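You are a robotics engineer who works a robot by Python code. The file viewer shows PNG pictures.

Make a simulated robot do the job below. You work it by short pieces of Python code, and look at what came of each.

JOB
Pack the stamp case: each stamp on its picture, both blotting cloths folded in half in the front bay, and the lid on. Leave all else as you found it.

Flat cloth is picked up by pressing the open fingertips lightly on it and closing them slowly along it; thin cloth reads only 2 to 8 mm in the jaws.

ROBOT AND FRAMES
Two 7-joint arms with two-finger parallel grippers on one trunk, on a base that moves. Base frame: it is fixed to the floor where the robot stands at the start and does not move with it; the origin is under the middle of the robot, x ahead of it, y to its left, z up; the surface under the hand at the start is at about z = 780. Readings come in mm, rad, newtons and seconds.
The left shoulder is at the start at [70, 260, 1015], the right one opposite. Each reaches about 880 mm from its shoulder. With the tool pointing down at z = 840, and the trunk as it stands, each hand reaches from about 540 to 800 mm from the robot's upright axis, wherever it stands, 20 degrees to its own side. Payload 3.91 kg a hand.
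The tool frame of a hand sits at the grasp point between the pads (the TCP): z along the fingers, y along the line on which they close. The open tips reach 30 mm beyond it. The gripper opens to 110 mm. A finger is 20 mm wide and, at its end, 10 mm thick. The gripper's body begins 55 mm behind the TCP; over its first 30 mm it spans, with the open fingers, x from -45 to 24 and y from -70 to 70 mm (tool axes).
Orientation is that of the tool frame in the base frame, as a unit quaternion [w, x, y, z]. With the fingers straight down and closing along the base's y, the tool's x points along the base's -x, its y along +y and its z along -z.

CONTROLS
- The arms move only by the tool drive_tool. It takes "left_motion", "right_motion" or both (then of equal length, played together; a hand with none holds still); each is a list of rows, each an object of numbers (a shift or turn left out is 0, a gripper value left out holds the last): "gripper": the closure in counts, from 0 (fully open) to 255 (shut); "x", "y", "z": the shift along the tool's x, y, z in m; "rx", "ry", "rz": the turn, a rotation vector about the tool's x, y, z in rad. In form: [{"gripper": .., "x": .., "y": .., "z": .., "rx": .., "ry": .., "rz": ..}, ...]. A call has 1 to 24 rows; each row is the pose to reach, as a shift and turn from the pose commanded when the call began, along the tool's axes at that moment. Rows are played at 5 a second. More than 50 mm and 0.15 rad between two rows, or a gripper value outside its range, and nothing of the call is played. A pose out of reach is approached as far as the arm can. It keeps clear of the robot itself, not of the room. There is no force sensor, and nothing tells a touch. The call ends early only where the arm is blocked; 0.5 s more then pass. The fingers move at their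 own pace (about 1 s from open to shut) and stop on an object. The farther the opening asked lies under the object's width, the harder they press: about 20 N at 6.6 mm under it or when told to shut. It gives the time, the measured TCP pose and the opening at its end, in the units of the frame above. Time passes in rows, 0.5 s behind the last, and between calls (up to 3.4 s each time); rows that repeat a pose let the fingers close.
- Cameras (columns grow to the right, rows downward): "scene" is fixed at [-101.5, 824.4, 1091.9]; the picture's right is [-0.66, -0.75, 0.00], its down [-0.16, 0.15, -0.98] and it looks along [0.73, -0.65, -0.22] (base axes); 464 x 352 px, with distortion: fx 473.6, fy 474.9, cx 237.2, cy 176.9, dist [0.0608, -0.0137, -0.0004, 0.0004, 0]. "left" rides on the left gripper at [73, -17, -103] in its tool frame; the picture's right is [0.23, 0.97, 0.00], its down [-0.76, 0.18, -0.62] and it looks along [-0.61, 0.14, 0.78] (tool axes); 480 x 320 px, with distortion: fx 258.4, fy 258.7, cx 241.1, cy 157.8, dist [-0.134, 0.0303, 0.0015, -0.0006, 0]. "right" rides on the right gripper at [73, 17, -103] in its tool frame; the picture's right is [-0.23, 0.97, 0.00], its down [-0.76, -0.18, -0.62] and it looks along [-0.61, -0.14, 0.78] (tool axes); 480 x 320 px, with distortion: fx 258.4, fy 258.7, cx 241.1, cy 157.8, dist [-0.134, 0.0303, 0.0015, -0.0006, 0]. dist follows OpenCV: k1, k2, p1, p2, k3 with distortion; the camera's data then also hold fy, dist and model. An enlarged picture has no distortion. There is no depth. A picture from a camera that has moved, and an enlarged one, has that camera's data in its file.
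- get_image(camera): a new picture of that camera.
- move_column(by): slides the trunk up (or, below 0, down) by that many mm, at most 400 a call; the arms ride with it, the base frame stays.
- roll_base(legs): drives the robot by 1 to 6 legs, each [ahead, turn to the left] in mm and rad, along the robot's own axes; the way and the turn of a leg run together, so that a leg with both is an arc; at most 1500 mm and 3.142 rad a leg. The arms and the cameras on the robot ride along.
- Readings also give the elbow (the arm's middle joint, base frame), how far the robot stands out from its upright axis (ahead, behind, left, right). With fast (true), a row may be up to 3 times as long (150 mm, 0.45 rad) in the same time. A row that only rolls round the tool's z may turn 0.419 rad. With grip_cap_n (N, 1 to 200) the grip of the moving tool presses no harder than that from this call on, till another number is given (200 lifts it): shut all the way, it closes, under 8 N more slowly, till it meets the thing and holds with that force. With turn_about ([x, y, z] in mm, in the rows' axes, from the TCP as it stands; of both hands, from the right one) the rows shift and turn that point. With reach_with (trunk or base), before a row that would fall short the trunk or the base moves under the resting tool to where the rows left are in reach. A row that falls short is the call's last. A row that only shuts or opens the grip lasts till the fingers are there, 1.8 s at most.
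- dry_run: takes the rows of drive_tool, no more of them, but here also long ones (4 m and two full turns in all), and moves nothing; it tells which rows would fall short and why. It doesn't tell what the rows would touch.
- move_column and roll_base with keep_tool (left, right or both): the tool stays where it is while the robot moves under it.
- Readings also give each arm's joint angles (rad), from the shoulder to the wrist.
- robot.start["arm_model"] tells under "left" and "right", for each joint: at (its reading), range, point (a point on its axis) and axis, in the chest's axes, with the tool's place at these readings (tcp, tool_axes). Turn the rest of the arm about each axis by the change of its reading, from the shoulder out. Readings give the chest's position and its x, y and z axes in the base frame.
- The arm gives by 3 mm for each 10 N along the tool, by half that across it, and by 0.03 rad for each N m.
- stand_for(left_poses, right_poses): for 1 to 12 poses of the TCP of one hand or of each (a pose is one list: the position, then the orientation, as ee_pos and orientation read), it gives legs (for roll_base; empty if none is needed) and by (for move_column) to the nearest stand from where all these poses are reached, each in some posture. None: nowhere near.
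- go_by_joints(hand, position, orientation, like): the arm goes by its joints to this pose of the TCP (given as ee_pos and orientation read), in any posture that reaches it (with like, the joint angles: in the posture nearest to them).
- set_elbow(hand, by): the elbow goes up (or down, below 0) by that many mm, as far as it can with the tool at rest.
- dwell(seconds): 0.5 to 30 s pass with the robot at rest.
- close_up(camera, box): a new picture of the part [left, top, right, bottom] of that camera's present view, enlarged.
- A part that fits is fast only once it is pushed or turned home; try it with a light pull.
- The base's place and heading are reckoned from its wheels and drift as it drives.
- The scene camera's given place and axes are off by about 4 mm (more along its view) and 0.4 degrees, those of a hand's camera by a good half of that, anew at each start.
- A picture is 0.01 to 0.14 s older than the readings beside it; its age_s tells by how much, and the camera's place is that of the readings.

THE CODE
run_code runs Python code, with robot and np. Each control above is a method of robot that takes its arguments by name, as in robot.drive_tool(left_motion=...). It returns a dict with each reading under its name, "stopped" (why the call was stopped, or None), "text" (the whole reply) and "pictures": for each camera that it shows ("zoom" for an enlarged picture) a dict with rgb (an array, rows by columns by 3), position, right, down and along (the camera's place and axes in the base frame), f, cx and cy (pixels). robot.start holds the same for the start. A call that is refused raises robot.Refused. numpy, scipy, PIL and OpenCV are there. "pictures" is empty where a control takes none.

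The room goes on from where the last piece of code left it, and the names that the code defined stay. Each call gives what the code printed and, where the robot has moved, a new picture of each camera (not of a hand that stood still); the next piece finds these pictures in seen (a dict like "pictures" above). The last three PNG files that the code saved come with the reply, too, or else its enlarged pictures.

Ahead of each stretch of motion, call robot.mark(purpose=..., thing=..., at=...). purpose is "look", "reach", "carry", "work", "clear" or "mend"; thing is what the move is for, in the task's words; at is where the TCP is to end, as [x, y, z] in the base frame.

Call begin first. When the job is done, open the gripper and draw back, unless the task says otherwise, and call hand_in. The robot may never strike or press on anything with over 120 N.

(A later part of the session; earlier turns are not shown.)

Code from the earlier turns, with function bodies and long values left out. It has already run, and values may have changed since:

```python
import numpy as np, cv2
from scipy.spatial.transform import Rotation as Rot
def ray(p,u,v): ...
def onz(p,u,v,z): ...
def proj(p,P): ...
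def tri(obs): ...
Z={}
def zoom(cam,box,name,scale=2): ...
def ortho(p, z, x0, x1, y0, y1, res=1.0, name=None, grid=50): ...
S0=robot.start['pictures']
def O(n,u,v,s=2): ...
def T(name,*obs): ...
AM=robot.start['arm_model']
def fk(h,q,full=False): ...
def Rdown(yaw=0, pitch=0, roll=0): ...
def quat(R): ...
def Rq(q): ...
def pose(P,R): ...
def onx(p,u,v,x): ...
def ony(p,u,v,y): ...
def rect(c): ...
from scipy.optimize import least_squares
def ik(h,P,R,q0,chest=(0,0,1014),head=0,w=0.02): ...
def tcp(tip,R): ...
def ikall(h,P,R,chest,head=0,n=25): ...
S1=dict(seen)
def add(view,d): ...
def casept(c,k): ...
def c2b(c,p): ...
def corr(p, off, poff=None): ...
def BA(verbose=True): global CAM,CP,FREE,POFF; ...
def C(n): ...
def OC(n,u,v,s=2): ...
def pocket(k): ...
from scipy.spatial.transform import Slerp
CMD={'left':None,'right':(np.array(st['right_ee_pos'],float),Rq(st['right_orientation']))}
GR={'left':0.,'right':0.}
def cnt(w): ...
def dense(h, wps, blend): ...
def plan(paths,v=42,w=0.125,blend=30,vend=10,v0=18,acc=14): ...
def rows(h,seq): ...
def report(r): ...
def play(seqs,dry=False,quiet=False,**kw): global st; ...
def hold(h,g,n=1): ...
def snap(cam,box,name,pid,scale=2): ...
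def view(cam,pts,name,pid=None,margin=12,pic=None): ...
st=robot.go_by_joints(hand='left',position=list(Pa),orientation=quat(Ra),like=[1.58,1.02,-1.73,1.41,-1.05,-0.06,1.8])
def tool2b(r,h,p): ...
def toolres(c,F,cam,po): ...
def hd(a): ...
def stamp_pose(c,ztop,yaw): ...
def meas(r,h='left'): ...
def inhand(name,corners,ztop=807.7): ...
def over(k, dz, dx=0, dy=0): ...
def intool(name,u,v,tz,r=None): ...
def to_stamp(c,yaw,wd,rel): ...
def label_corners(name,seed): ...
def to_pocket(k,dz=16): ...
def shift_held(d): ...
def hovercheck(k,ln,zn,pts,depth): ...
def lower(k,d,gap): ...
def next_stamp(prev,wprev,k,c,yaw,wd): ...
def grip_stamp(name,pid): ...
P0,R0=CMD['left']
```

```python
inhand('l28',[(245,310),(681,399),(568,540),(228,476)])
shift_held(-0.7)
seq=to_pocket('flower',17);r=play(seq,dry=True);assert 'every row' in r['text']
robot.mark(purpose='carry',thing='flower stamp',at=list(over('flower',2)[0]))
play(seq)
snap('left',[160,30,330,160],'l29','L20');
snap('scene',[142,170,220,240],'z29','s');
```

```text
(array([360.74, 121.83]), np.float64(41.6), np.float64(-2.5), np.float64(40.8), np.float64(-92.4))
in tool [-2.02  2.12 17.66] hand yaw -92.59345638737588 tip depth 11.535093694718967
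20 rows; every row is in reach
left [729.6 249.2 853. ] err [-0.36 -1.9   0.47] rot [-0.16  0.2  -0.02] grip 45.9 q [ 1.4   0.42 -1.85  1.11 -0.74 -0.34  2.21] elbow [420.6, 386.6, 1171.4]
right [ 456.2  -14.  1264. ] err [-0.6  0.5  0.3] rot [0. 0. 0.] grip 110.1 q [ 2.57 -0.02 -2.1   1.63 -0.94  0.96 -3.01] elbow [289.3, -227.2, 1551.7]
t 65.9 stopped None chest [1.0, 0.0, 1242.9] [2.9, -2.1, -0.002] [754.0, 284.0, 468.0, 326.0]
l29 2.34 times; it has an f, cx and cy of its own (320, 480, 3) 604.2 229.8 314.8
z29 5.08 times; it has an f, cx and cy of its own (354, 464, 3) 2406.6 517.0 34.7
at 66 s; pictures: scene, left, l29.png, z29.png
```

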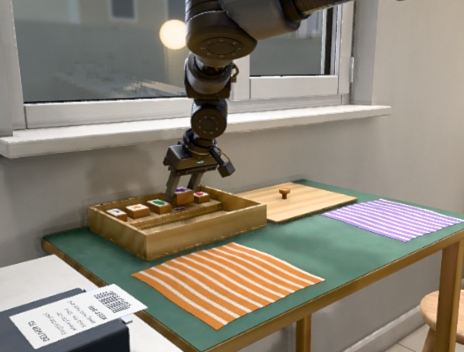

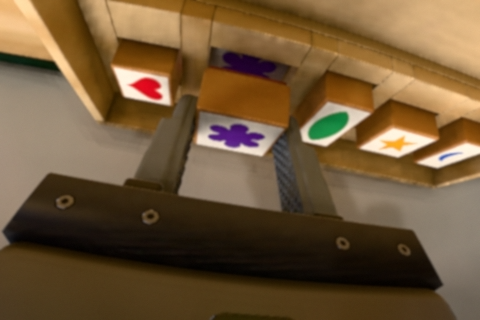

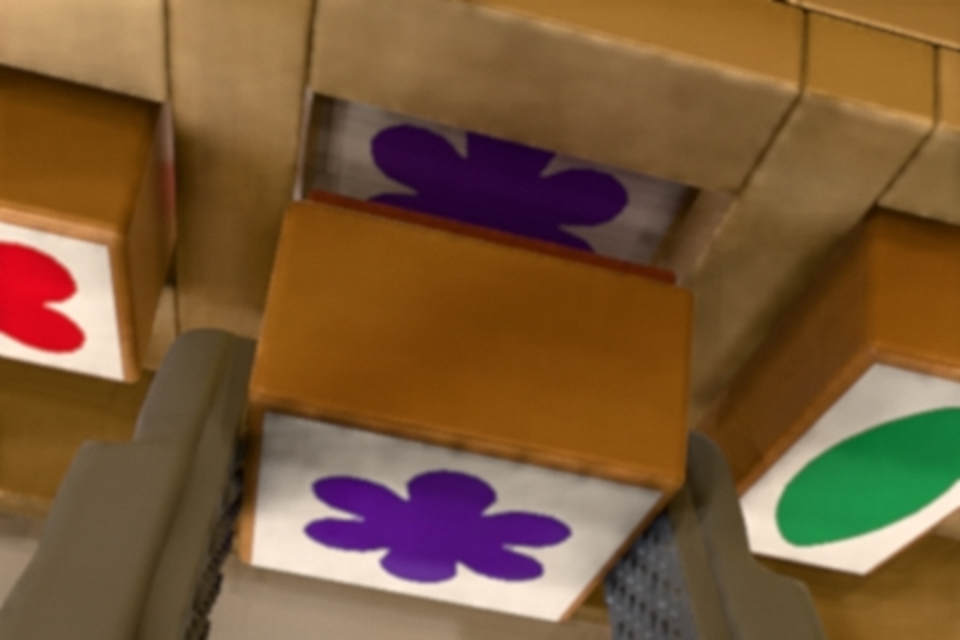

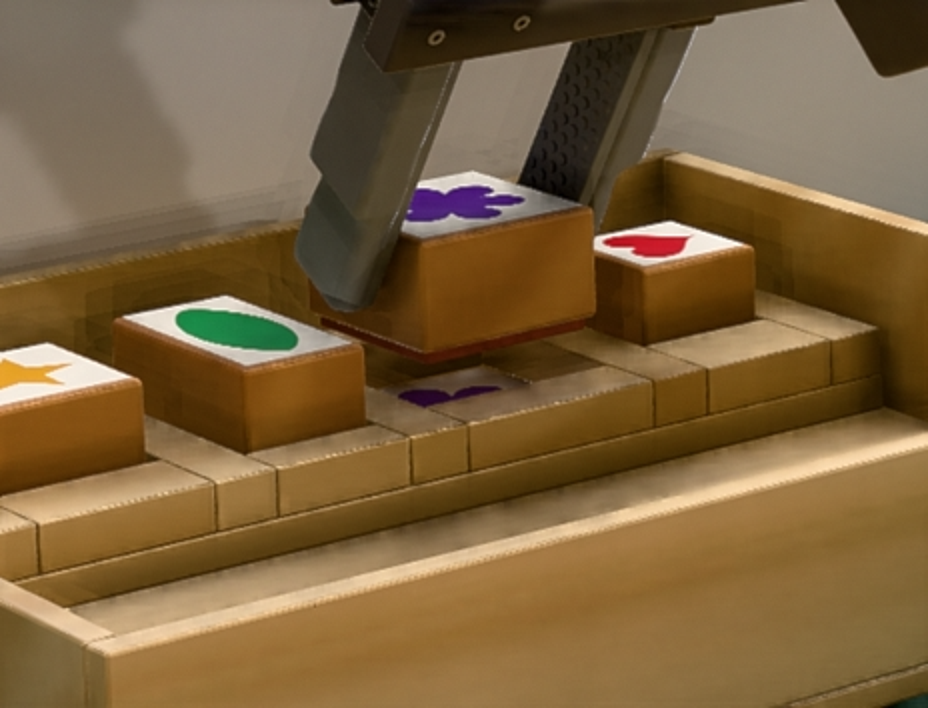

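```python
add('l29',{'s3':(801,88),'s4':(936,123),'n2':(309,90),'n3':(738,194),'n4':(877,205),'n1':(166,105)})
add('z29',{'s7':(35,522),'s6':(214,482),'s5':(275,467),'s4':(409,437),'s3':(467,423),'s2':(652,381),'s1':(706,368),'s0':(830,339),'n2':(605,364)})
BA(False);print(POFF['L20'])
d=hovercheck('flower','l29','z29',[((685,484),(420,243)),((249,397),(593,208)),((695,289),(426,354)),((287,200),(597,314))],45)
def camtcp(name,h='left'):
    p=Z[name];R=CMD[h][1];return np.array(p['position'])-R@np.array([73,-17 if h=='left' else 17,-103.])
print(CMD['left'][0],camtcp('l29'),camtcp('l29')+POFF['L20'][:3])
```

```text
[-0.73  0.32  0.17  0.04  0.02 -0.02]
L top [720.08 272.75 838.77] [0. 0.]
R top [720.33 227.44 838.85] [0.2 0.2]
L bot [719.92 272.32 814.45] [0.2 0.2]
R bot [720.4  226.99 814.79] [0.2 0.2]
pocket near [716.34 227.2  803.83] [716.55 275.06 803.83] centre [740.54 251.02 803.83] depth 48.1870737586033
stamp centre [742.26 249.56 814.62] top-bot [ 0.04  0.43 24.19] yaw 0.4670271759970986
to seat [ -1.72   1.46 -17.99]
[729.96 251.1  852.53] [731.47 249.86 851.64] [730.74 250.18 851.8 ]
at 66 s; pictures: none, as the robot has not moved
```

```python
lower('flower',[-0.8,1.0,d[2]-0.4],1.5)
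snap('left',[160,30,330,160],'l30','L21');
snap('scene',[142,170,220,240],'z30','s');
```

```text
left [728.  252.1 836.5] err [-1.16  0.    0.87] rot [-0.05  0.2   0.01] grip 45.9 q [ 1.36  0.41 -1.86  1.07 -0.71 -0.34  2.18] elbow [418.0, 385.6, 1162.6]
right [ 455.5  -14.4 1264.3] err [-1.3  0.1  0.6] rot [0. 0. 0.] grip 110.1 q [ 2.57 -0.02 -2.1   1.63 -0.94  0.96 -3.01] elbow [289.3, -227.2, 1551.7]
t 67.3 stopped None chest [-0.8, 0.9, 1243.3] [2.9, -2.1, -0.002] [754.0, 284.0, 464.0, 326.0]
l30 2.34 times; it has an f, cx and cy of its own (320, 480, 3) 604.2 229.8 314.8
z30 5.08 times; it has an f, cx and cy of its own (354, 464, 3) 2406.6 517.0 34.7
at 67 s; pictures: scene, left, l30.png, z30.png
```

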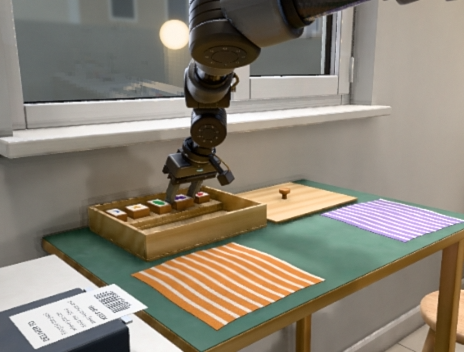

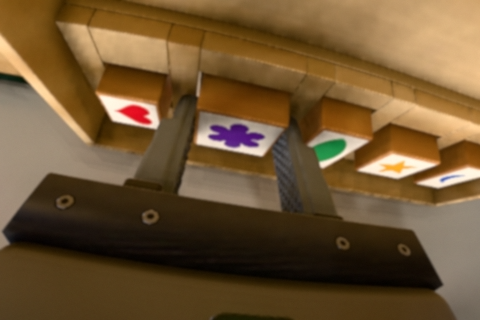

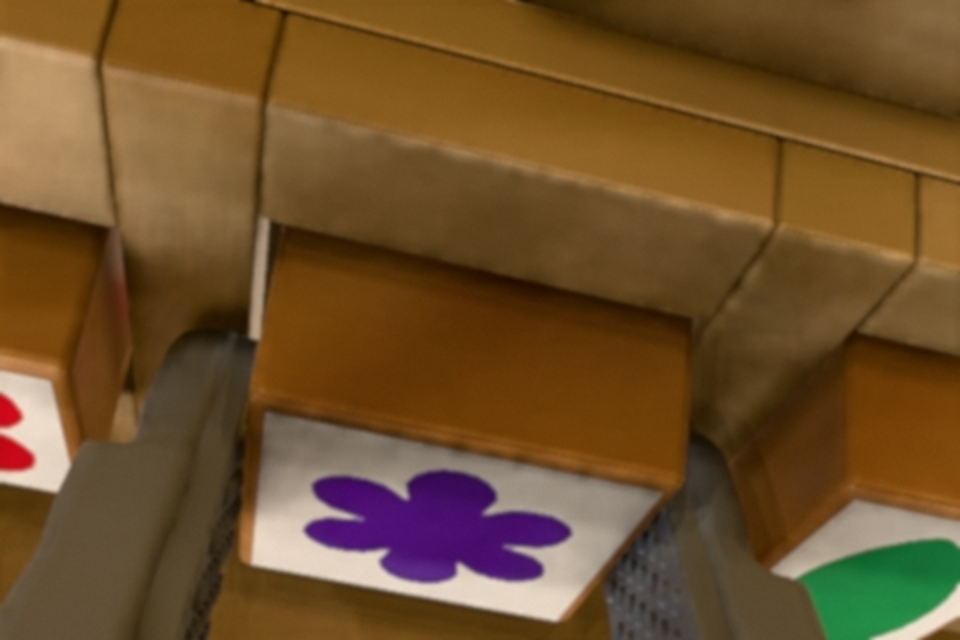

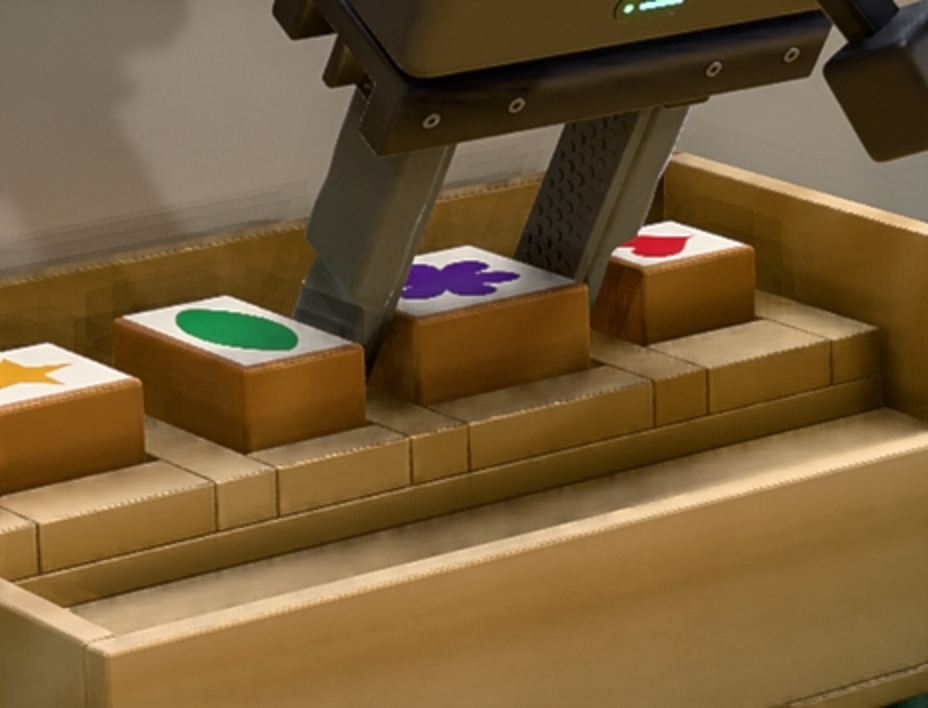

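```python
for P in ([900,260,1100],[1000,260,1100],[1150,260,1100],[800,260,1100],[780,260,1100]):
    print(P,robot.stand_for(left_poses=[pose(P,Rdown())])['text'].replace('\n',' '))
for P in ([800,-260,1100],[900,-260,1100],[1000,-260,1100],[600,200,1100],[600,300,1100]):
    print('R',P,robot.stand_for(right_poses=[pose(P,Rdown())])['text'].replace('\n',' '))
snap('scene',[125,232,335,340],'z31','s');
snap('scene',[318,190,464,250],'z32','s');
```

```text
[900, 260, 1100] legs: [[0.0, 0.464], [335.4, 0.0], [0.0, -0.464]] by: 0.0
[1000, 260, 1100] legs: [[0.0, 0.464], [335.4, 0.0], [0.0, -0.726]] by: 0.0
[1150, 260, 1100] legs: None by: None
[800, 260, 1100] legs: [[0.0, 0.588], [270.4, 0.0], [0.0, -0.588]] by: 0.0
[780, 260, 1100] legs: [[0.0, 0.588], [270.4, 0.0], [0.0, -0.588]] by: 0.0
R [800, -260, 1100] legs: [[0.0, 0.588], [270.4, 0.0], [0.0, -0.588]] by: 0.0
R [900, -260, 1100] legs: [[0.0, 0.464], [335.4, 0.0], [0.0, -0.464]] by: 0.0
R [1000, -260, 1100] legs: [[0.0, 0.464], [335.4, 0.0], [0.0, -0.202]] by: 0.0
R [600, 200, 1100] legs: [[0.0, 1.107], [167.7, 0.0], [0.0, -1.107]] by: 0.0
R [600, 300, 1100] legs: [[0.0, 0.983], [270.4, 0.0], [0.0, -0.983]] by: 0.0
z31 2.22 times; it has an f, cx and cy of its own (354, 464, 3) 1050.1 247.8 -43.2
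z32 3.24 times; it has an f, cx and cy of its own (354, 464, 3) 1534.0 -260.9 38.4
at 67 s; pictures: scene, z31.png, z32.png
```

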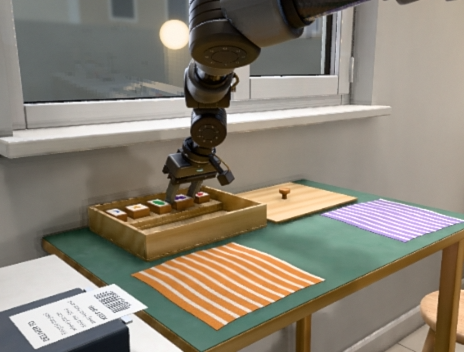

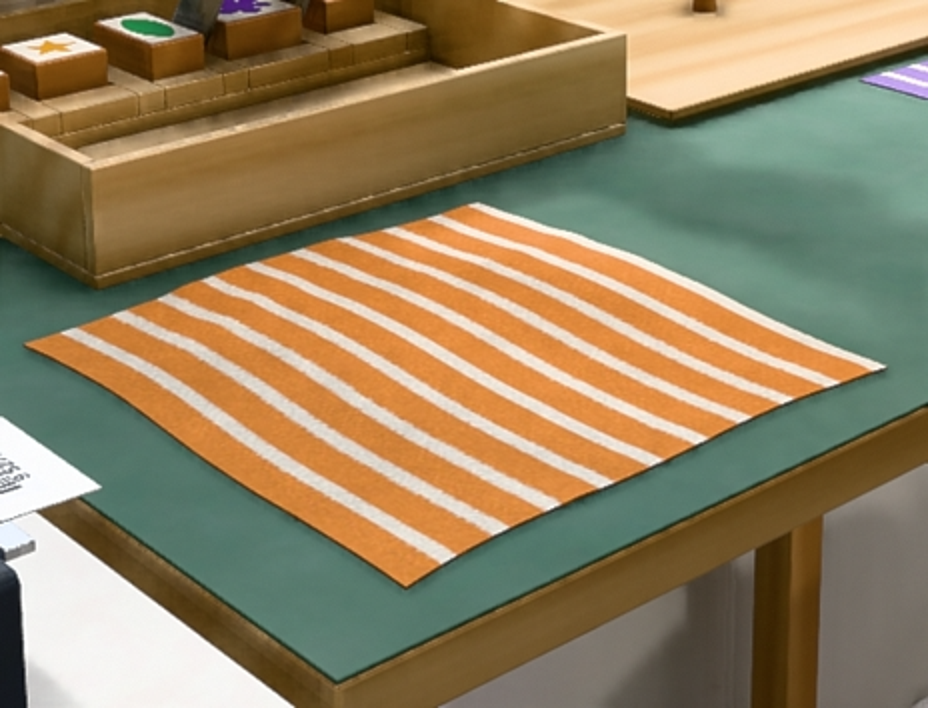

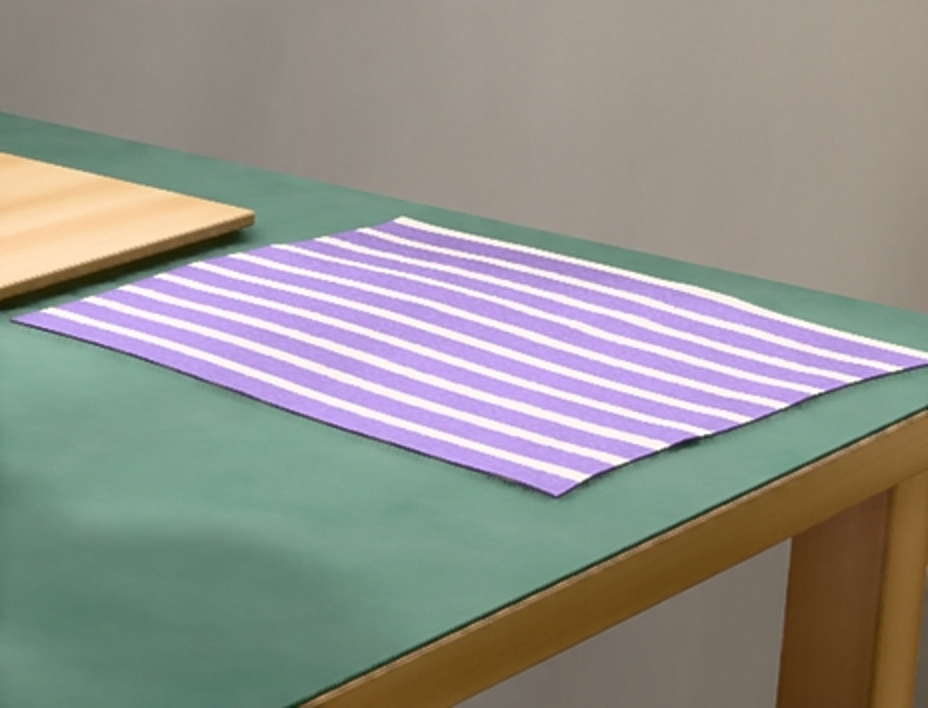

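```python
OR=np.array([onz(*OC('z31',*o),781.5) for o in [(23,344),(478,203),(887,367),(407,587)]]);print('orange FL FR NR NL\n',OR)
PU=np.array([onz(*OC('z32',*o),781.5) for o in [(10,321),(403,217),(940,362),(558,496)]]);print('purple\n',PU)
print('purple FR by right cam',onz(corr(S0['right'],CAM['right']),128,106,781.5),onz(corr(S1['right'],CAM['right']),163,59,781.5))
print('leg',onx(*OC('s3',897,135),297),onx(*OC('s3',820,200),335), 'table FL',onz(*OC('z31',337,680),780))
ortho(C('z31'),781.5,280,570,240,530,0.4,'o1');ortho(C('z32'),781.5,280,570,-240,60,0.4,'o2');
def Rc(h,fwd=0,side=0,yaw=0,flip=False):
    # closing along base x; camera outward (inward if flip); fwd: fingers lean to +x; side: fingers lean to +y
    y=(-90 if h=='left' else 90)*(-1 if flip else 1)
    return (Rot.from_euler('z',yaw,degrees=True)*Rot.from_euler('y',-fwd,degrees=True)*Rot.from_euler('x',side,degrees=True)).as_matrix()@Rdown(y)
KP={'left':[('or',[425,458,781],0,0),('bay',[674,374,792],15,0),('pu',[428,-5,781],0,0)],'right':[('or',[425,308,781],0,0),('bay',[674,224,792],15,12),('pu',[413,-155,781],0,0)]}
for stand in ((0,0,18,1150),(75,150,0,1200),(60,30,15,1200)):
    print(stand)
    for h in KP:
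        for flip in ((False,) if h=='left' else (False,True)):
            for nm,tip,f,s in KP[h]:
                R=Rc(h,f,s,0,flip);o=ikall(h,tcp(tip,R),R,(stand[0],stand[1],stand[3]),stand[2],n=8)
                print('  ',h,flip,nm,(o[0][1],round(o[0][0],2)) if o else None)
```

```text
orange FL FR NR NL
 [[532.99 490.17 781.5 ]
 [533.42 273.7  781.5 ]
 [315.12 272.98 781.5 ]
 [313.34 490.12 781.5 ]]
purple
 [[ 538.02   13.94  781.5 ]
 [ 524.07 -208.7   781.5 ]
 [ 303.78 -180.52  781.5 ]
 [ 321.35   30.24  781.5 ]]
purple FR by right cam [ 522.79 -207.45  781.5 ] [ 522.62 -207.95  781.5 ]
leg [ 297.   -135.4   746.82] [ 335.   -155.58  701.71] table FL [291.65 531.27 780.  ]
(0, 0, 18, 1150)
   left False or (array([ 1.64,  0.63, -1.99,  1.61, -1.2 ,  0.05,  0.66]), np.float64(0.27))
   left False bay (array([ 1.52, -0.06, -2.17,  0.41, -0.98,  0.44,  0.38]), np.float64(0.34))
   left False pu (array([ 1.46, -0.37, -1.71,  1.31, -1.45, -0.07,  1.37]), np.float64(0.02))
   right False or None
   right False bay (array([ 1.27, -0.15, -0.92,  0.52, -1.19, -0.76,  0.56]), np.float64(0.26))
   right False pu (array([ 1.46,  0.78, -1.77,  2.43, -1.45, -0.26,  1.95]), np.float64(0.02))
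   right True or None
   right True bay (array([ 1.45, -0.15, -1.64,  0.58, -1.13, -0.14, -2.14]), np.float64(0.25))
   right True pu (array([ 1.46,  0.78, -1.77,  2.43, -1.45, -0.26, -1.19]), np.float64(0.02))
(75, 150, 0, 1200)
   left False or (array([ 1.36,  0.88, -1.83,  2.28, -1.33, -0.38,  1.37]), np.float64(0.14))
   left False bay (array([ 1.51,  0.49, -1.92,  1.57, -1.07, -0.28,  1.06]), np.float64(0.4))
   left False pu None
   right False or None
   right False bay (array([ 1.28, -0.07, -1.51,  1.07, -1.17, -0.42,  0.98]), np.float64(0.29))
   right False pu (array([ 1.46,  0.85, -2.  ,  2.32, -1.23, -0.4 ,  1.42]), np.float64(0.19))
   right True or None
   right True bay (array([ 1.26, -0.07, -1.47,  1.07, -1.19, -0.45, -2.18]), np.float64(0.28))
   right True pu (array([ 1.48,  0.84, -2.05,  2.32, -1.2 , -0.4 , -1.72]), np.float64(0.19))
(60, 30, 15, 1200)
   left False or (array([ 1.32,  0.81, -1.64,  1.85, -1.38, -0.24,  0.76]), np.float64(0.09))
   left False bay (array([ 1.53,  0.26, -2.03,  1.12, -0.92,  0.  ,  0.66]), np.float64(0.54))
   left False pu (array([ 1.37, -0.38, -1.82,  1.48, -1.38, -0.17,  1.6 ]), np.float64(0.02))
   right False or None
   right False bay (array([ 1.37, -0.06, -1.68,  0.99, -1.1 , -0.3 ,  1.22]), np.float64(0.35))
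   right False pu (array([ 1.29,  0.74, -1.85,  2.49, -1.45, -0.49,  2.01]), np.float64(0.02))
   right True or None
   right True bay (array([ 1.46, -0.08, -1.91,  1.04, -0.98, -0.15, -1.77]), np.float64(0.32))
   right True pu (array([ 1.51,  0.66, -2.18,  2.47, -1.17, -0.53, -1.16]), np.float64(0.04))
at 67 s; pictures: o1.png, o2.png
```

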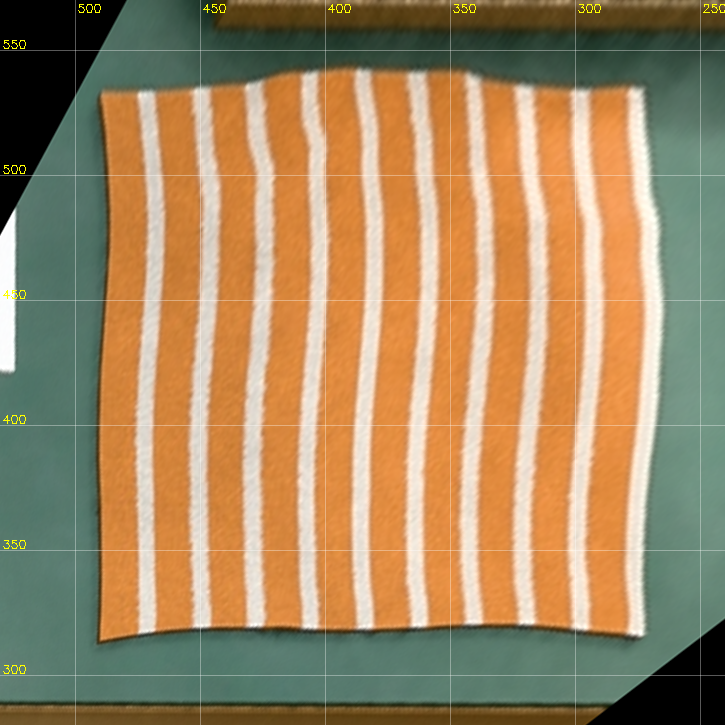

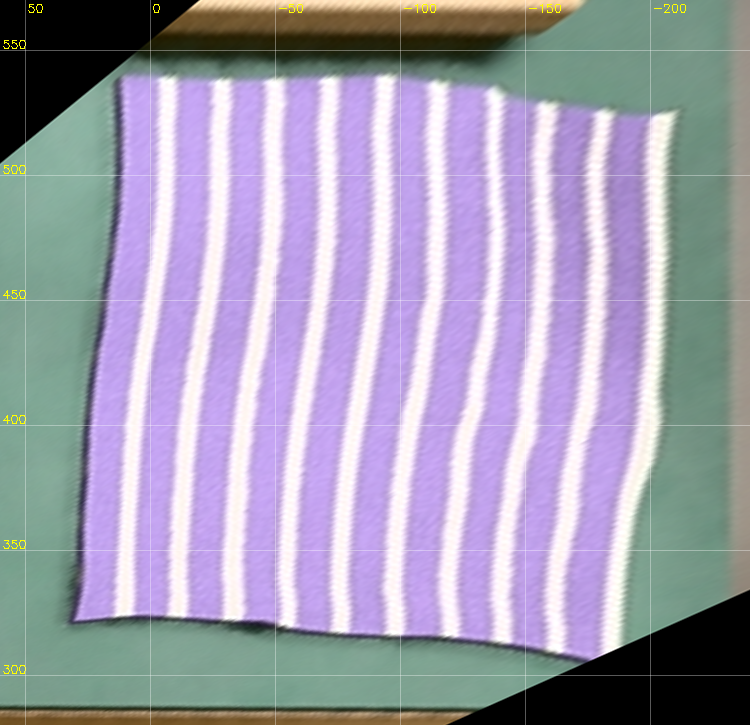

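```python
def ikm(h,P,R,chest,head,q0s):
    m=AM[h];lo,hi=np.array(m['range']).T;best=None
    Rb=Rot.from_euler('z',head,degrees=True).as_matrix();Pl=Rb.T@(np.array(P,float)-np.array(chest));Rl=Rb.T@R
    for q0 in q0s:
        def f(q):
            p,r=fk(h,q);mg=np.minimum(q-lo,hi-q)
            return np.r_[(p-Pl)/10,10*Rot.from_matrix(r@Rl.T).as_rotvec(),0.05*np.exp(-mg/0.15)]
        s=least_squares(f,np.clip(q0,lo+.01,hi-.01),bounds=(lo,hi),max_nfev=60);e=f(s.x)
        if np.linalg.norm(e[:6])<0.1:
            mg=np.minimum(s.x-lo,hi-s.x).min()
            if best is None or mg>best[0]: best=(mg,s.x)
    return best
import time;t0=time.time()
qs=[np.array([1.4,0.3,-1.7,1.4,-1,-0.2,1.2])]
for stand in ((0,0,20,1100),(0,0,30,1100),(40,20,25,1150),(80,40,25,1150),(75,150,0,1150),(75,150,10,1150)):
    out=[]
    for h in KP:
        for nm,tip,f,s in KP[h]:
            res=None
            for sd in (0,10,20,30):
                R=Rc(h,f,sd if h=='right' else -sd);b=ikm(h,tcp(tip,R),R,(stand[0],stand[1],stand[3]),stand[2],qs)
                if b and b[0]>0.1: res=(sd,round(float(b[0]),2));break
            out.append((h[0]+'_'+nm,res))
    print(stand,out)
print(time.time()-t0)
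```

```text
(0, 0, 20, 1100) [('l_or', (0, 0.37)), ('l_bay', (0, 0.28)), ('l_pu', (10, 0.13)), ('r_or', (10, 0.12)), ('r_bay', (10, 0.3)), ('r_pu', None)]
(0, 0, 30, 1100) [('l_or', (0, 0.39)), ('l_bay', None), ('l_pu', (30, 0.18)), ('r_or', (0, 0.19)), ('r_bay', (0, 0.22)), ('r_pu', None)]
(40, 20, 25, 1150) [('l_or', (0, 0.39)), ('l_bay', (0, 0.27)), ('l_pu', (20, 0.15)), ('r_or', (0, 0.1)), ('r_bay', (0, 0.28)), ('r_pu', None)]
(80, 40, 25, 1150) [('l_or', (0, 0.4)), ('l_bay', (0, 0.41)), ('l_pu', (20, 0.12)), ('r_or', (0, 0.12)), ('r_bay', (0, 0.31)), ('r_pu', None)]
(75, 150, 0, 1150) [('l_or', (0, 0.13)), ('l_bay', (0, 0.42)), ('l_pu', (20, 0.23)), ('r_or', (20, 0.22)), ('r_bay', (0, 0.13)), ('r_pu', (10, 0.12))]
(75, 150, 10, 1150) [('l_or', (0, 0.28)), ('l_bay', (0, 0.44)), ('l_pu', (30, 0.21)), ('r_or', (0, 0.1)), ('r_bay', (0, 0.29)), ('r_pu', (30, 0.18))]
22.10832905769348
at 67 s; pictures: none, as the robot has not moved
```

```python
A=88
pl=(PU[0]+PU[3])/2;pr=(PU[1]+PU[2])/2;pc=(pl+pr)/2;pd=(pl-pr)/np.linalg.norm(pl-pr);print(pl,pr,pc,np.degrees(np.arctan2(-pd[0],pd[1])))
qsR=[np.array([1.6,0.3,-1.8,1.6,-1,0,-1.8])]
for cz in (1060,1100,1150):
    for sd in (0,6,12):
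        R=Rc('left',0,-sd,-4);b=ikm('left',tcp(pc+A*pd,R),R,(0,0,cz),0,qs)
        R=Rc('right',0,sd*0,-4,True);b2=ikm('right',tcp(pc-A*pd,R),R,(0,0,cz),0,qsR)
        print(cz,sd,'L',b,'R',b2)
for hdg,cz in((22,1100),(25,1100),(25,1060)):
    for nm,tl,tr,f,s in(('or',[424,470,781],[424,293,781],0,0),('or',[424,470,781],[424,293,781],0,6),('bay',[676,387,792],[676,211,792],15,0),('bay',[676,387,792],[676,211,792],15,8)):
        R=Rc('left',f,0);b=ikm('left',tcp(tl,R),R,(0,0,cz),hdg,qs)
        R=Rc('right',f,s,0,True);b2=ikm('right',tcp(tr,R),R,(0,0,cz),hdg,qsR)
        print(hdg,cz,nm,s,'L',b,'R',b2)
```

```text
[429.69  22.09 781.5 ] [ 413.92 -194.61  781.5 ] [421.81 -86.26 781.5 ] -4.160490673389545
1060 0 L (np.float64(0.3544328944639269), array([ 1.95, -0.05, -2.  ,  1.89, -1.03,  0.22,  1.84])) R (np.float64(0.28285966258167194), array([ 1.98,  0.39, -2.11,  2.23, -1.05,  0.09, -1.32]))
1060 6 L (np.float64(0.43981128417453297), array([ 1.89,  0.05, -1.94,  1.93, -1.03,  0.15,  1.81])) R (np.float64(0.28285966258167194), array([ 1.98,  0.39, -2.11,  2.23, -1.05,  0.09, -1.32]))
1060 12 L (np.float64(0.40209525210704933), array([ 1.8 ,  0.16, -1.84,  1.97, -1.06,  0.08,  1.76])) R (np.float64(0.28285966258167194), array([ 1.98,  0.39, -2.11,  2.23, -1.05,  0.09, -1.32]))
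1100 0 L (np.float64(0.34202886394821336), array([ 1.85, -0.06, -2.03,  1.85, -1.04,  0.14,  1.82])) R (np.float64(0.31631117304693745), array([ 1.89,  0.38, -2.14,  2.2 , -1.04, -0.01, -1.34]))
1100 6 L (np.float64(0.3868220733597756), array([ 1.76,  0.05, -1.93,  1.9 , -1.08,  0.05,  1.76])) R (np.float64(0.31631117304693745), array([ 1.89,  0.38, -2.14,  2.2 , -1.04, -0.01, -1.34]))
1100 12 L (np.float64(0.4082860773773145), array([ 1.7 ,  0.15, -1.87,  1.94, -1.06, -0.  ,  1.71])) R (np.float64(0.31631117304693745), array([ 1.89,  0.38, -2.14,  2.2 , -1.04, -0.01, -1.34]))
1150 0 L (np.float64(0.3355326067734423), array([ 1.71, -0.07, -2.05,  1.79, -1.07,  0.04,  1.76])) R (np.float64(0.38136835296644245), array([ 1.74,  0.38, -2.14,  2.13, -1.05, -0.12, -1.4 ]))
1150 6 L (np.float64(0.36992640041776825), array([ 1.63,  0.05, -1.94,  1.84, -1.1 , -0.05,  1.7 ])) R (np.float64(0.38136835296644245), array([ 1.74,  0.38, -2.14,  2.13, -1.05, -0.12, -1.4 ]))
1150 12 L (np.float64(0.3542142516035065), array([ 1.54,  0.15, -1.83,  1.87, -1.11, -0.12,  1.62])) R (np.float64(0.38136835296644245), array([ 1.74,  0.38, -2.14,  2.13, -1.05, -0.12, -1.4 ]))
22 1100 or 0 L (np.float64(0.37450620498049303), array([ 1.84,  0.51, -2.18,  1.58, -1.09,  0.23,  0.68])) R (np.float64(0.045261006474812515), array([ 1.71, -0.36, -1.93,  1.11, -1.25,  0.29, -1.27]))
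22 1100 or 6 L (np.float64(0.37450620498049303), array([ 1.84,  0.51, -2.18,  1.58, -1.09,  0.23,  0.68])) R (np.float64(0.14621860846950158), array([ 1.7 , -0.26, -1.89,  1.28, -1.17,  0.18, -1.19]))
22 1100 bay 0 L (np.float64(0.0020812044050146916), array([ 1.6 , -0.19, -2.56,  0.34, -0.77,  0.8 ,  0.63])) R (np.float64(0.18210060948671136), array([ 1.68, -0.22, -2.2 ,  0.67, -1.15,  0.32, -1.77]))
22 1100 bay 8 L (np.float64(0.0020812044050146916), array([ 1.6 , -0.19, -2.56,  0.34, -0.77,  0.8 ,  0.63])) R (np.float64(0.35971768656581227), array([ 1.7 , -0.04, -2.06,  0.94, -1.05,  0.15, -1.71]))
25 1100 or 0 L (np.float64(0.3808638793188861), array([ 1.83,  0.42, -2.18,  1.51, -1.09,  0.26,  0.65])) R (np.float64(0.11698901523171507), array([ 1.73, -0.28, -1.97,  1.22, -1.2 ,  0.3 , -1.18]))
25 1100 or 6 L (np.float64(0.3808638793188861), array([ 1.83,  0.42, -2.18,  1.51, -1.09,  0.26,  0.65])) R (np.float64(0.2153853009129729), array([ 1.71, -0.19, -1.9 ,  1.36, -1.16,  0.16, -1.13]))
25 1100 bay 0 L None R (np.float64(0.29897022874918155), array([ 1.7 , -0.1 , -2.15,  0.83, -1.16,  0.23, -1.71]))
25 1100 bay 8 L None R (np.float64(0.40086514137557927), array([ 1.7 ,  0.06, -2.03,  1.05, -1.07,  0.09, -1.67]))
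25 1060 or 0 L (np.float64(0.36469322009338656), array([ 1.92,  0.42, -2.19,  1.54, -1.1 ,  0.33,  0.66])) R (np.float64(0.12179001893687824), array([ 1.83, -0.28, -1.97,  1.26, -1.19,  0.38, -1.14]))
25 1060 or 6 L (np.float64(0.36469322009338656), array([ 1.92,  0.42, -2.19,  1.54, -1.1 ,  0.33,  0.66])) R (np.float64(0.21584823991546395), array([ 1.82, -0.19, -1.92,  1.4 , -1.12,  0.26, -1.08]))
25 1060 bay 0 L None R (np.float64(0.27294735572361817), array([ 1.78, -0.1 , -2.15,  0.86, -1.19,  0.29, -1.7 ]))
25 1060 bay 8 L None R (np.float64(0.3527606443642701), array([ 1.77,  0.06, -2.01,  1.07, -1.11,  0.14, -1.66]))
at 67 s; pictures: none, as the robot has not moved
```

```python
rel=cnt(45.9+5);OPEN=cnt(50)
yp=-4.2
RL=Rc('left',0,0,yp);RR=Rc('right',0,0,yp,True)
tl=pc+A*pd;tr=pc-A*pd
P0,R0=CMD['left'];Q0,S0r=CMD['right']
up=np.array([0,0,1.])
Lh=tcp([tl[0],tl[1],985],RL);Rh_=tcp([tr[0],tr[1],985],RR)
sl=Slerp([0,1],Rot.from_matrix([S0r,RR]))
g=GR['left'];GR['left']=rel
seq=plan({'left':[(P0+[-6,0,22],R0,rel),(P0+[-70,-8,72],R0,rel),(Lh,RL,OPEN)],
          'right':[(Q0+(Rh_-Q0)*.03,sl(.03).as_matrix(),0),(Q0+(Rh_-Q0)*.2,sl(.2).as_matrix(),OPEN*.2),(Rh_,RR,OPEN)]},blend=[10,45],vend=10,v0=12)
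GR['left']=g
r=play(seq,dry=True)
```

```text
20 rows; every row is in reach
at 67 s; pictures: scene
```

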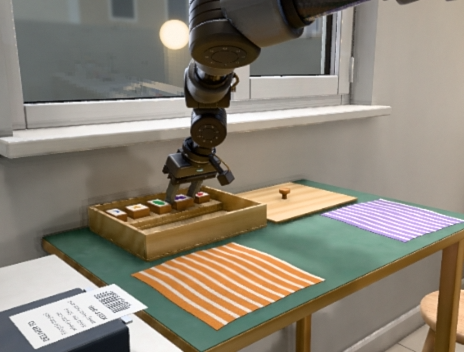

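```python
robot.mark(purpose='clear',thing='flower stamp',at=list(CMD['left'][0]))
play({'left':hold('left',rel)},quiet=True)
robot.mark(purpose='reach',thing='purple blotting cloth',at=[float(tl[0]),float(tl[1]),810])
play(seq,grip_cap_n=200)
def column(by):
    global st
    st=robot.move_column(by=by)
    for h in CMD: CMD[h]=(CMD[h][0]+[0,0,by],CMD[h][1])
    report(st)
column(-125)
snap('scene',[85,175,225,245],'z33','s');
```

```text
left [ 429.3    3.  1014.3] err [ 1.11  1.49 -0.7 ] rot [-0.08  0.08  0.07] grip 50.5 q [ 1.87  0.   -1.83  1.87 -1.23  0.21  1.8 ] elbow [436.1, 228.6, 1349.2]
right [ 415.8 -175.3 1016.3] err [ 0.38 -1.27  1.3 ] rot [-0.08  0.08 -0.01] grip 54.0 q [ 2.09  0.37 -2.18  2.24 -0.97  0.14 -1.3 ] elbow [396.9, -374.6, 1407.9]
t 72.5 stopped None chest [-0.0, 0.4, 1244.5] [2.9, -2.1, -0.002] [504.0, 284.0, 323.0, 449.0]
left [429.    2.3 889.6] err [ 0.81  0.79 -0.4 ] rot [-0.08  0.08  0.07] grip 50.5 q [ 1.88  0.   -1.84  1.87 -1.22  0.21  1.8 ] elbow [434.7, 231.1, 1226.2]
right [ 416.1 -174.2  892. ] err [ 0.68 -0.17  2.  ] rot [-0.08  0.08 -0.01] grip 50.5 q [ 2.09  0.37 -2.18  2.24 -0.97  0.15 -1.3 ] elbow [390.3, -374.4, 1282.2]
t 74.6 stopped None chest [-1.7, -0.7, 1119.4] [2.9, -2.1, -0.002] [503.0, 284.0, 323.0, 449.0]
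z33 3.34 times; it has an f, cx and cy of its own (354, 464, 3) 1579.9 504.7 67.0
at 75 s; pictures: scene, right, left, z33.png
```

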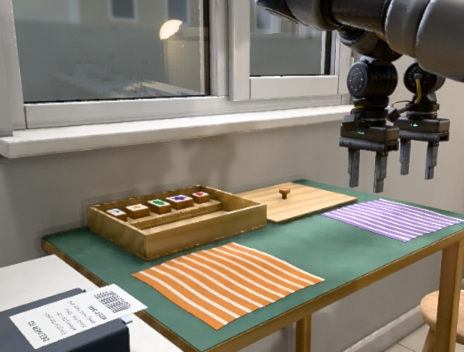

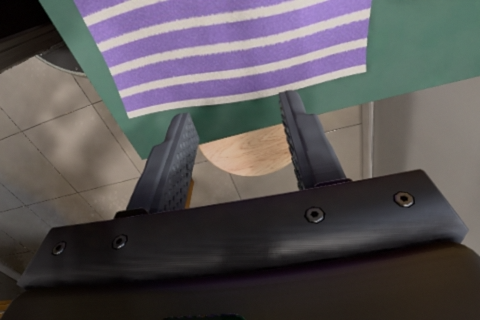

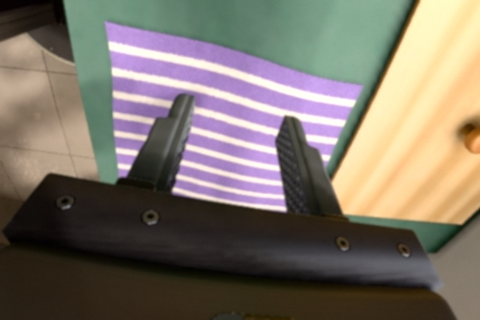

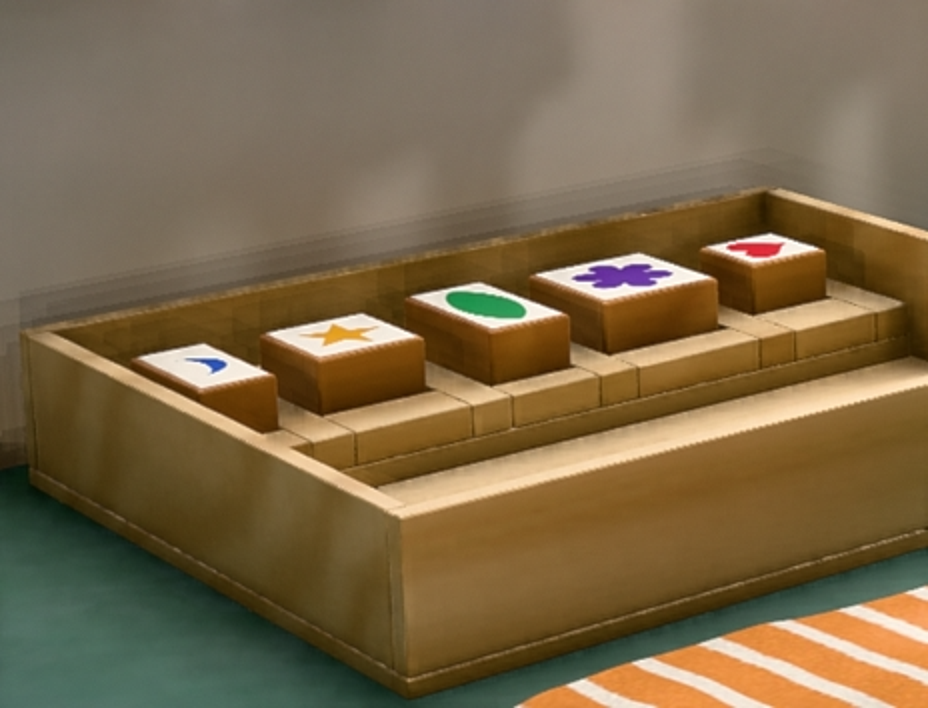

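```python
S5=dict(seen);ST5=st
pL=corr(S5['left'],CAM['left']);pR=corr(S5['right'],CAM['right'])
print('left edge',onz(pL,105,21,781.5),onz(pL,363,85,781.5))
print('right edge',onz(pR,128,118,781.5),onz(pR,367,71,781.5))
a=ortho(pL,781.5,270,580,-240,60,0.5,'o1');b=ortho(pR,781.5,270,580,-240,60,0.5,'o2')
snap('right',[0,0,150,110],'r7','R2');
```

```text
left edge [321.62  31.11 781.5 ] [538.61  12.25 781.5 ]
right edge [ 299.7  -188.75  781.5 ] [ 522.45 -209.16  781.5 ]
r7 2.36 times; it has an f, cx and cy of its own (320, 480, 3) 611.0 673.1 435.5
at 75 s; pictures: o1.png, o2.png, r7.png
```

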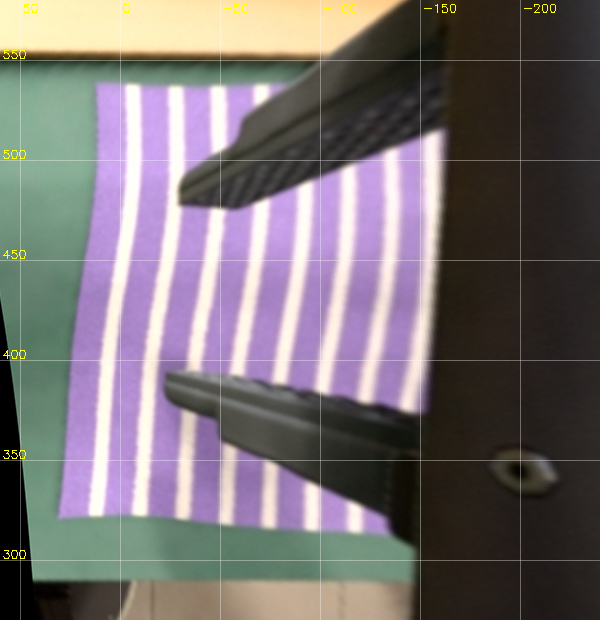

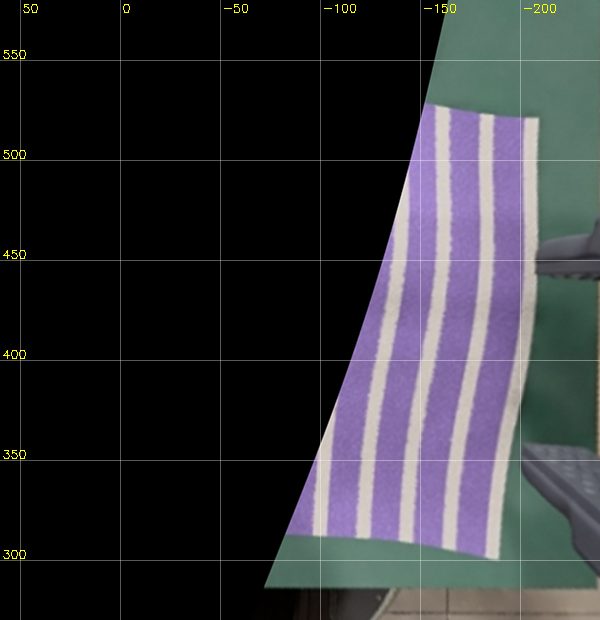

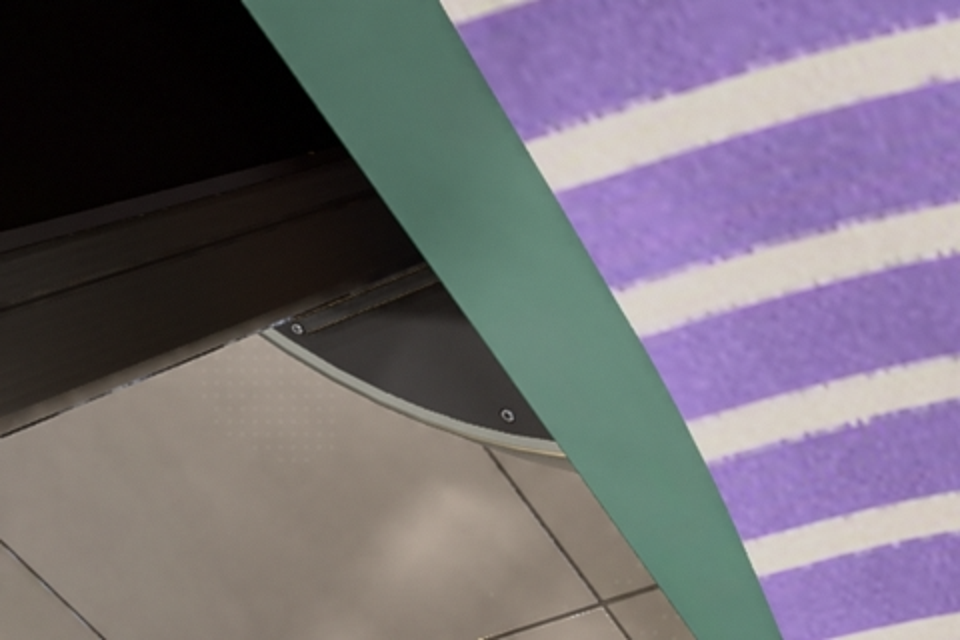

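```python
for z in (150,200,250,300): print(z,[np.hypot(*onz(*OC('r7',*o),z)[:2]).round() for o in((262,333),(400,415),(566,456))])
tl=np.array([429.,-1,0]);tr=np.array([414.,-180,0]);yp=-4.8
RL=Rc('left',0,0,yp);RR=Rc('right',0,0,yp,True)
def both(zl,zr,g=None): return {'left':[(tcp(tl+[0,0,zl],RL),RL,g)],'right':[(tcp(tr+[0,0,zr],RR),RR,g)]}
seq=plan(both(786,786),v=30,vend=5)
r=play(seq,dry=True);assert 'every row' in r['text']
robot.mark(purpose='reach',thing='purple blotting cloth',at=[429,-1,810])
play(seq)
e={h:st[h+'_ee_pos'][2]-CMD[h][0][2] for h in CMD};print(e)
ZP=779.2
def press(ZP,e):
    s={}
    for h in CMD:
        P,R=CMD[h];dz=(ZP+30*(-R[2,2])-np.clip(e[h],-1.5,1.5))-P[2]
        s[h]=[(P+[0,0,dz*f],R,GR[h]) for f in (.45,.8,1)]
    play(s)
press(ZP,e)
snap('scene',[345,150,455,235],'z34','s');
```

```text
150 [np.float64(322.0), np.float64(314.0), np.float64(290.0)]
200 [np.float64(281.0), np.float64(278.0), np.float64(264.0)]
250 [np.float64(241.0), np.float64(244.0), np.float64(241.0)]
300 [np.float64(203.0), np.float64(213.0), np.float64(221.0)]
5 rows; every row is in reach
left [430.1  -0.1 814.2] err [ 1.1  0.9 -1.8] rot [-0.24  0.09  0.18] grip 50.5 q [ 1.73 -0.04 -1.93  1.81 -1.18  0.07  1.75] elbow [443.1, 220.2, 1167.4]
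right [ 413.2 -180.7  816.7] err [-0.8 -0.7  0.7] rot [ 0.01  0.32 -0.07] grip 50.5 q [ 1.88  0.38 -2.19  2.2  -1.   -0.04 -1.34] elbow [420.5, -374.9, 1211.9]
t 76.0 stopped None chest [-0.4, 0.1, 1117.5] [2.9, -2.1, -0.002] [510.0, 284.0, 323.0, 451.0]
{'left': np.float64(-1.7999999999999545), 'right': np.float64(0.7000000000000455)}
left [428.    0.  811.3] err [-1.   1.   0.6] rot [-0.08  0.08  0.18] grip 50.5 q [ 1.73 -0.04 -1.93  1.81 -1.18  0.07  1.75] elbow [444.5, 217.5, 1165.3]
right [ 413.4 -180.2  811.5] err [-0.6 -0.2  3. ] rot [ 0.17  0.16 -0.07] grip 50.5 q [ 1.87  0.38 -2.2   2.19 -1.   -0.05 -1.35] elbow [425.1, -376.5, 1205.7]
t 76.7 stopped None chest [-0.5, -0.1, 1117.6] [2.9, -2.1, -0.002] [509.0, 284.0, 323.0, 451.0]
z34 4.20 times; it has an f, cx and cy of its own (354, 464, 3) 1988.4 -445.0 112.1
at 77 s; pictures: scene, right, left, z34.png
```

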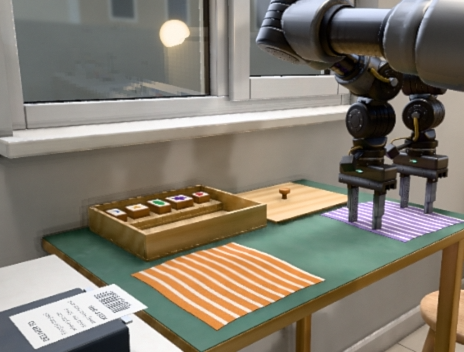

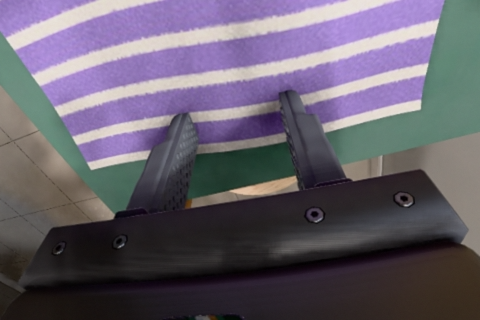

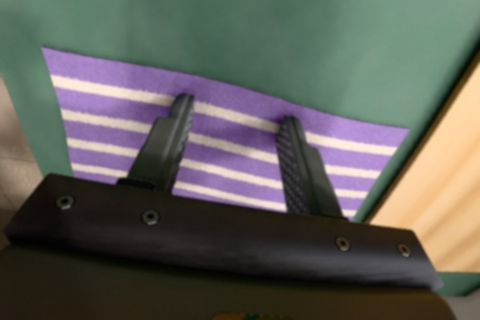

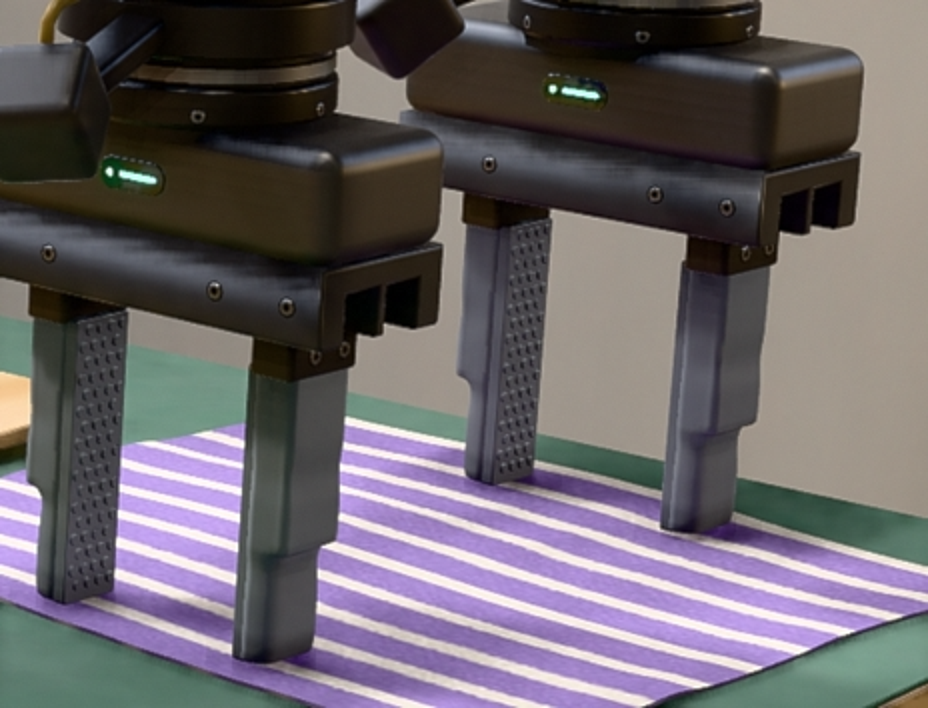

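```python
def pinch(dz):
    s={}
    for h in CMD:
        P,R=CMD[h];w0=110*(1-GR[h]/255)
        s[h]=[(P+[0,0,dz[h]],R,cnt(w)) for w in list(np.linspace(w0,0,10)[1:])]+[(P+[0,0,dz[h]],R,255)]
    play(s)
robot.mark(purpose='work',thing='purple blotting cloth',at=list(CMD['left'][0]))
pinch({'left':-1.3,'right':0.3})
snap('scene',[320,170,464,250],'z35','s');
```

```text
left [427.7  -0.2 811.2] err [-1.3  0.8  1.8] rot [-0.34 -0.31  0.18] grip 3.4 q [ 1.72 -0.03 -1.93  1.81 -1.17  0.06  1.75] elbow [444.6, 218.2, 1168.2]
right [ 413.6 -180.1  811.5] err [-0.4 -0.1  2.7] rot [-0.08  0.08  0.02] grip 2.6 q [ 1.87  0.38 -2.19  2.19 -1.   -0.05 -1.35] elbow [425.1, -376.5, 1205.7]
t 79.9 stopped None chest [-0.6, -0.0, 1117.4] [2.9, -2.1, -0.002] [510.0, 284.0, 323.0, 451.0]
z35 3.29 times; it has an f, cx and cy of its own (354, 464, 3) 1556.1 -271.3 68.9
at 80 s; pictures: scene, right, left, z35.png
```

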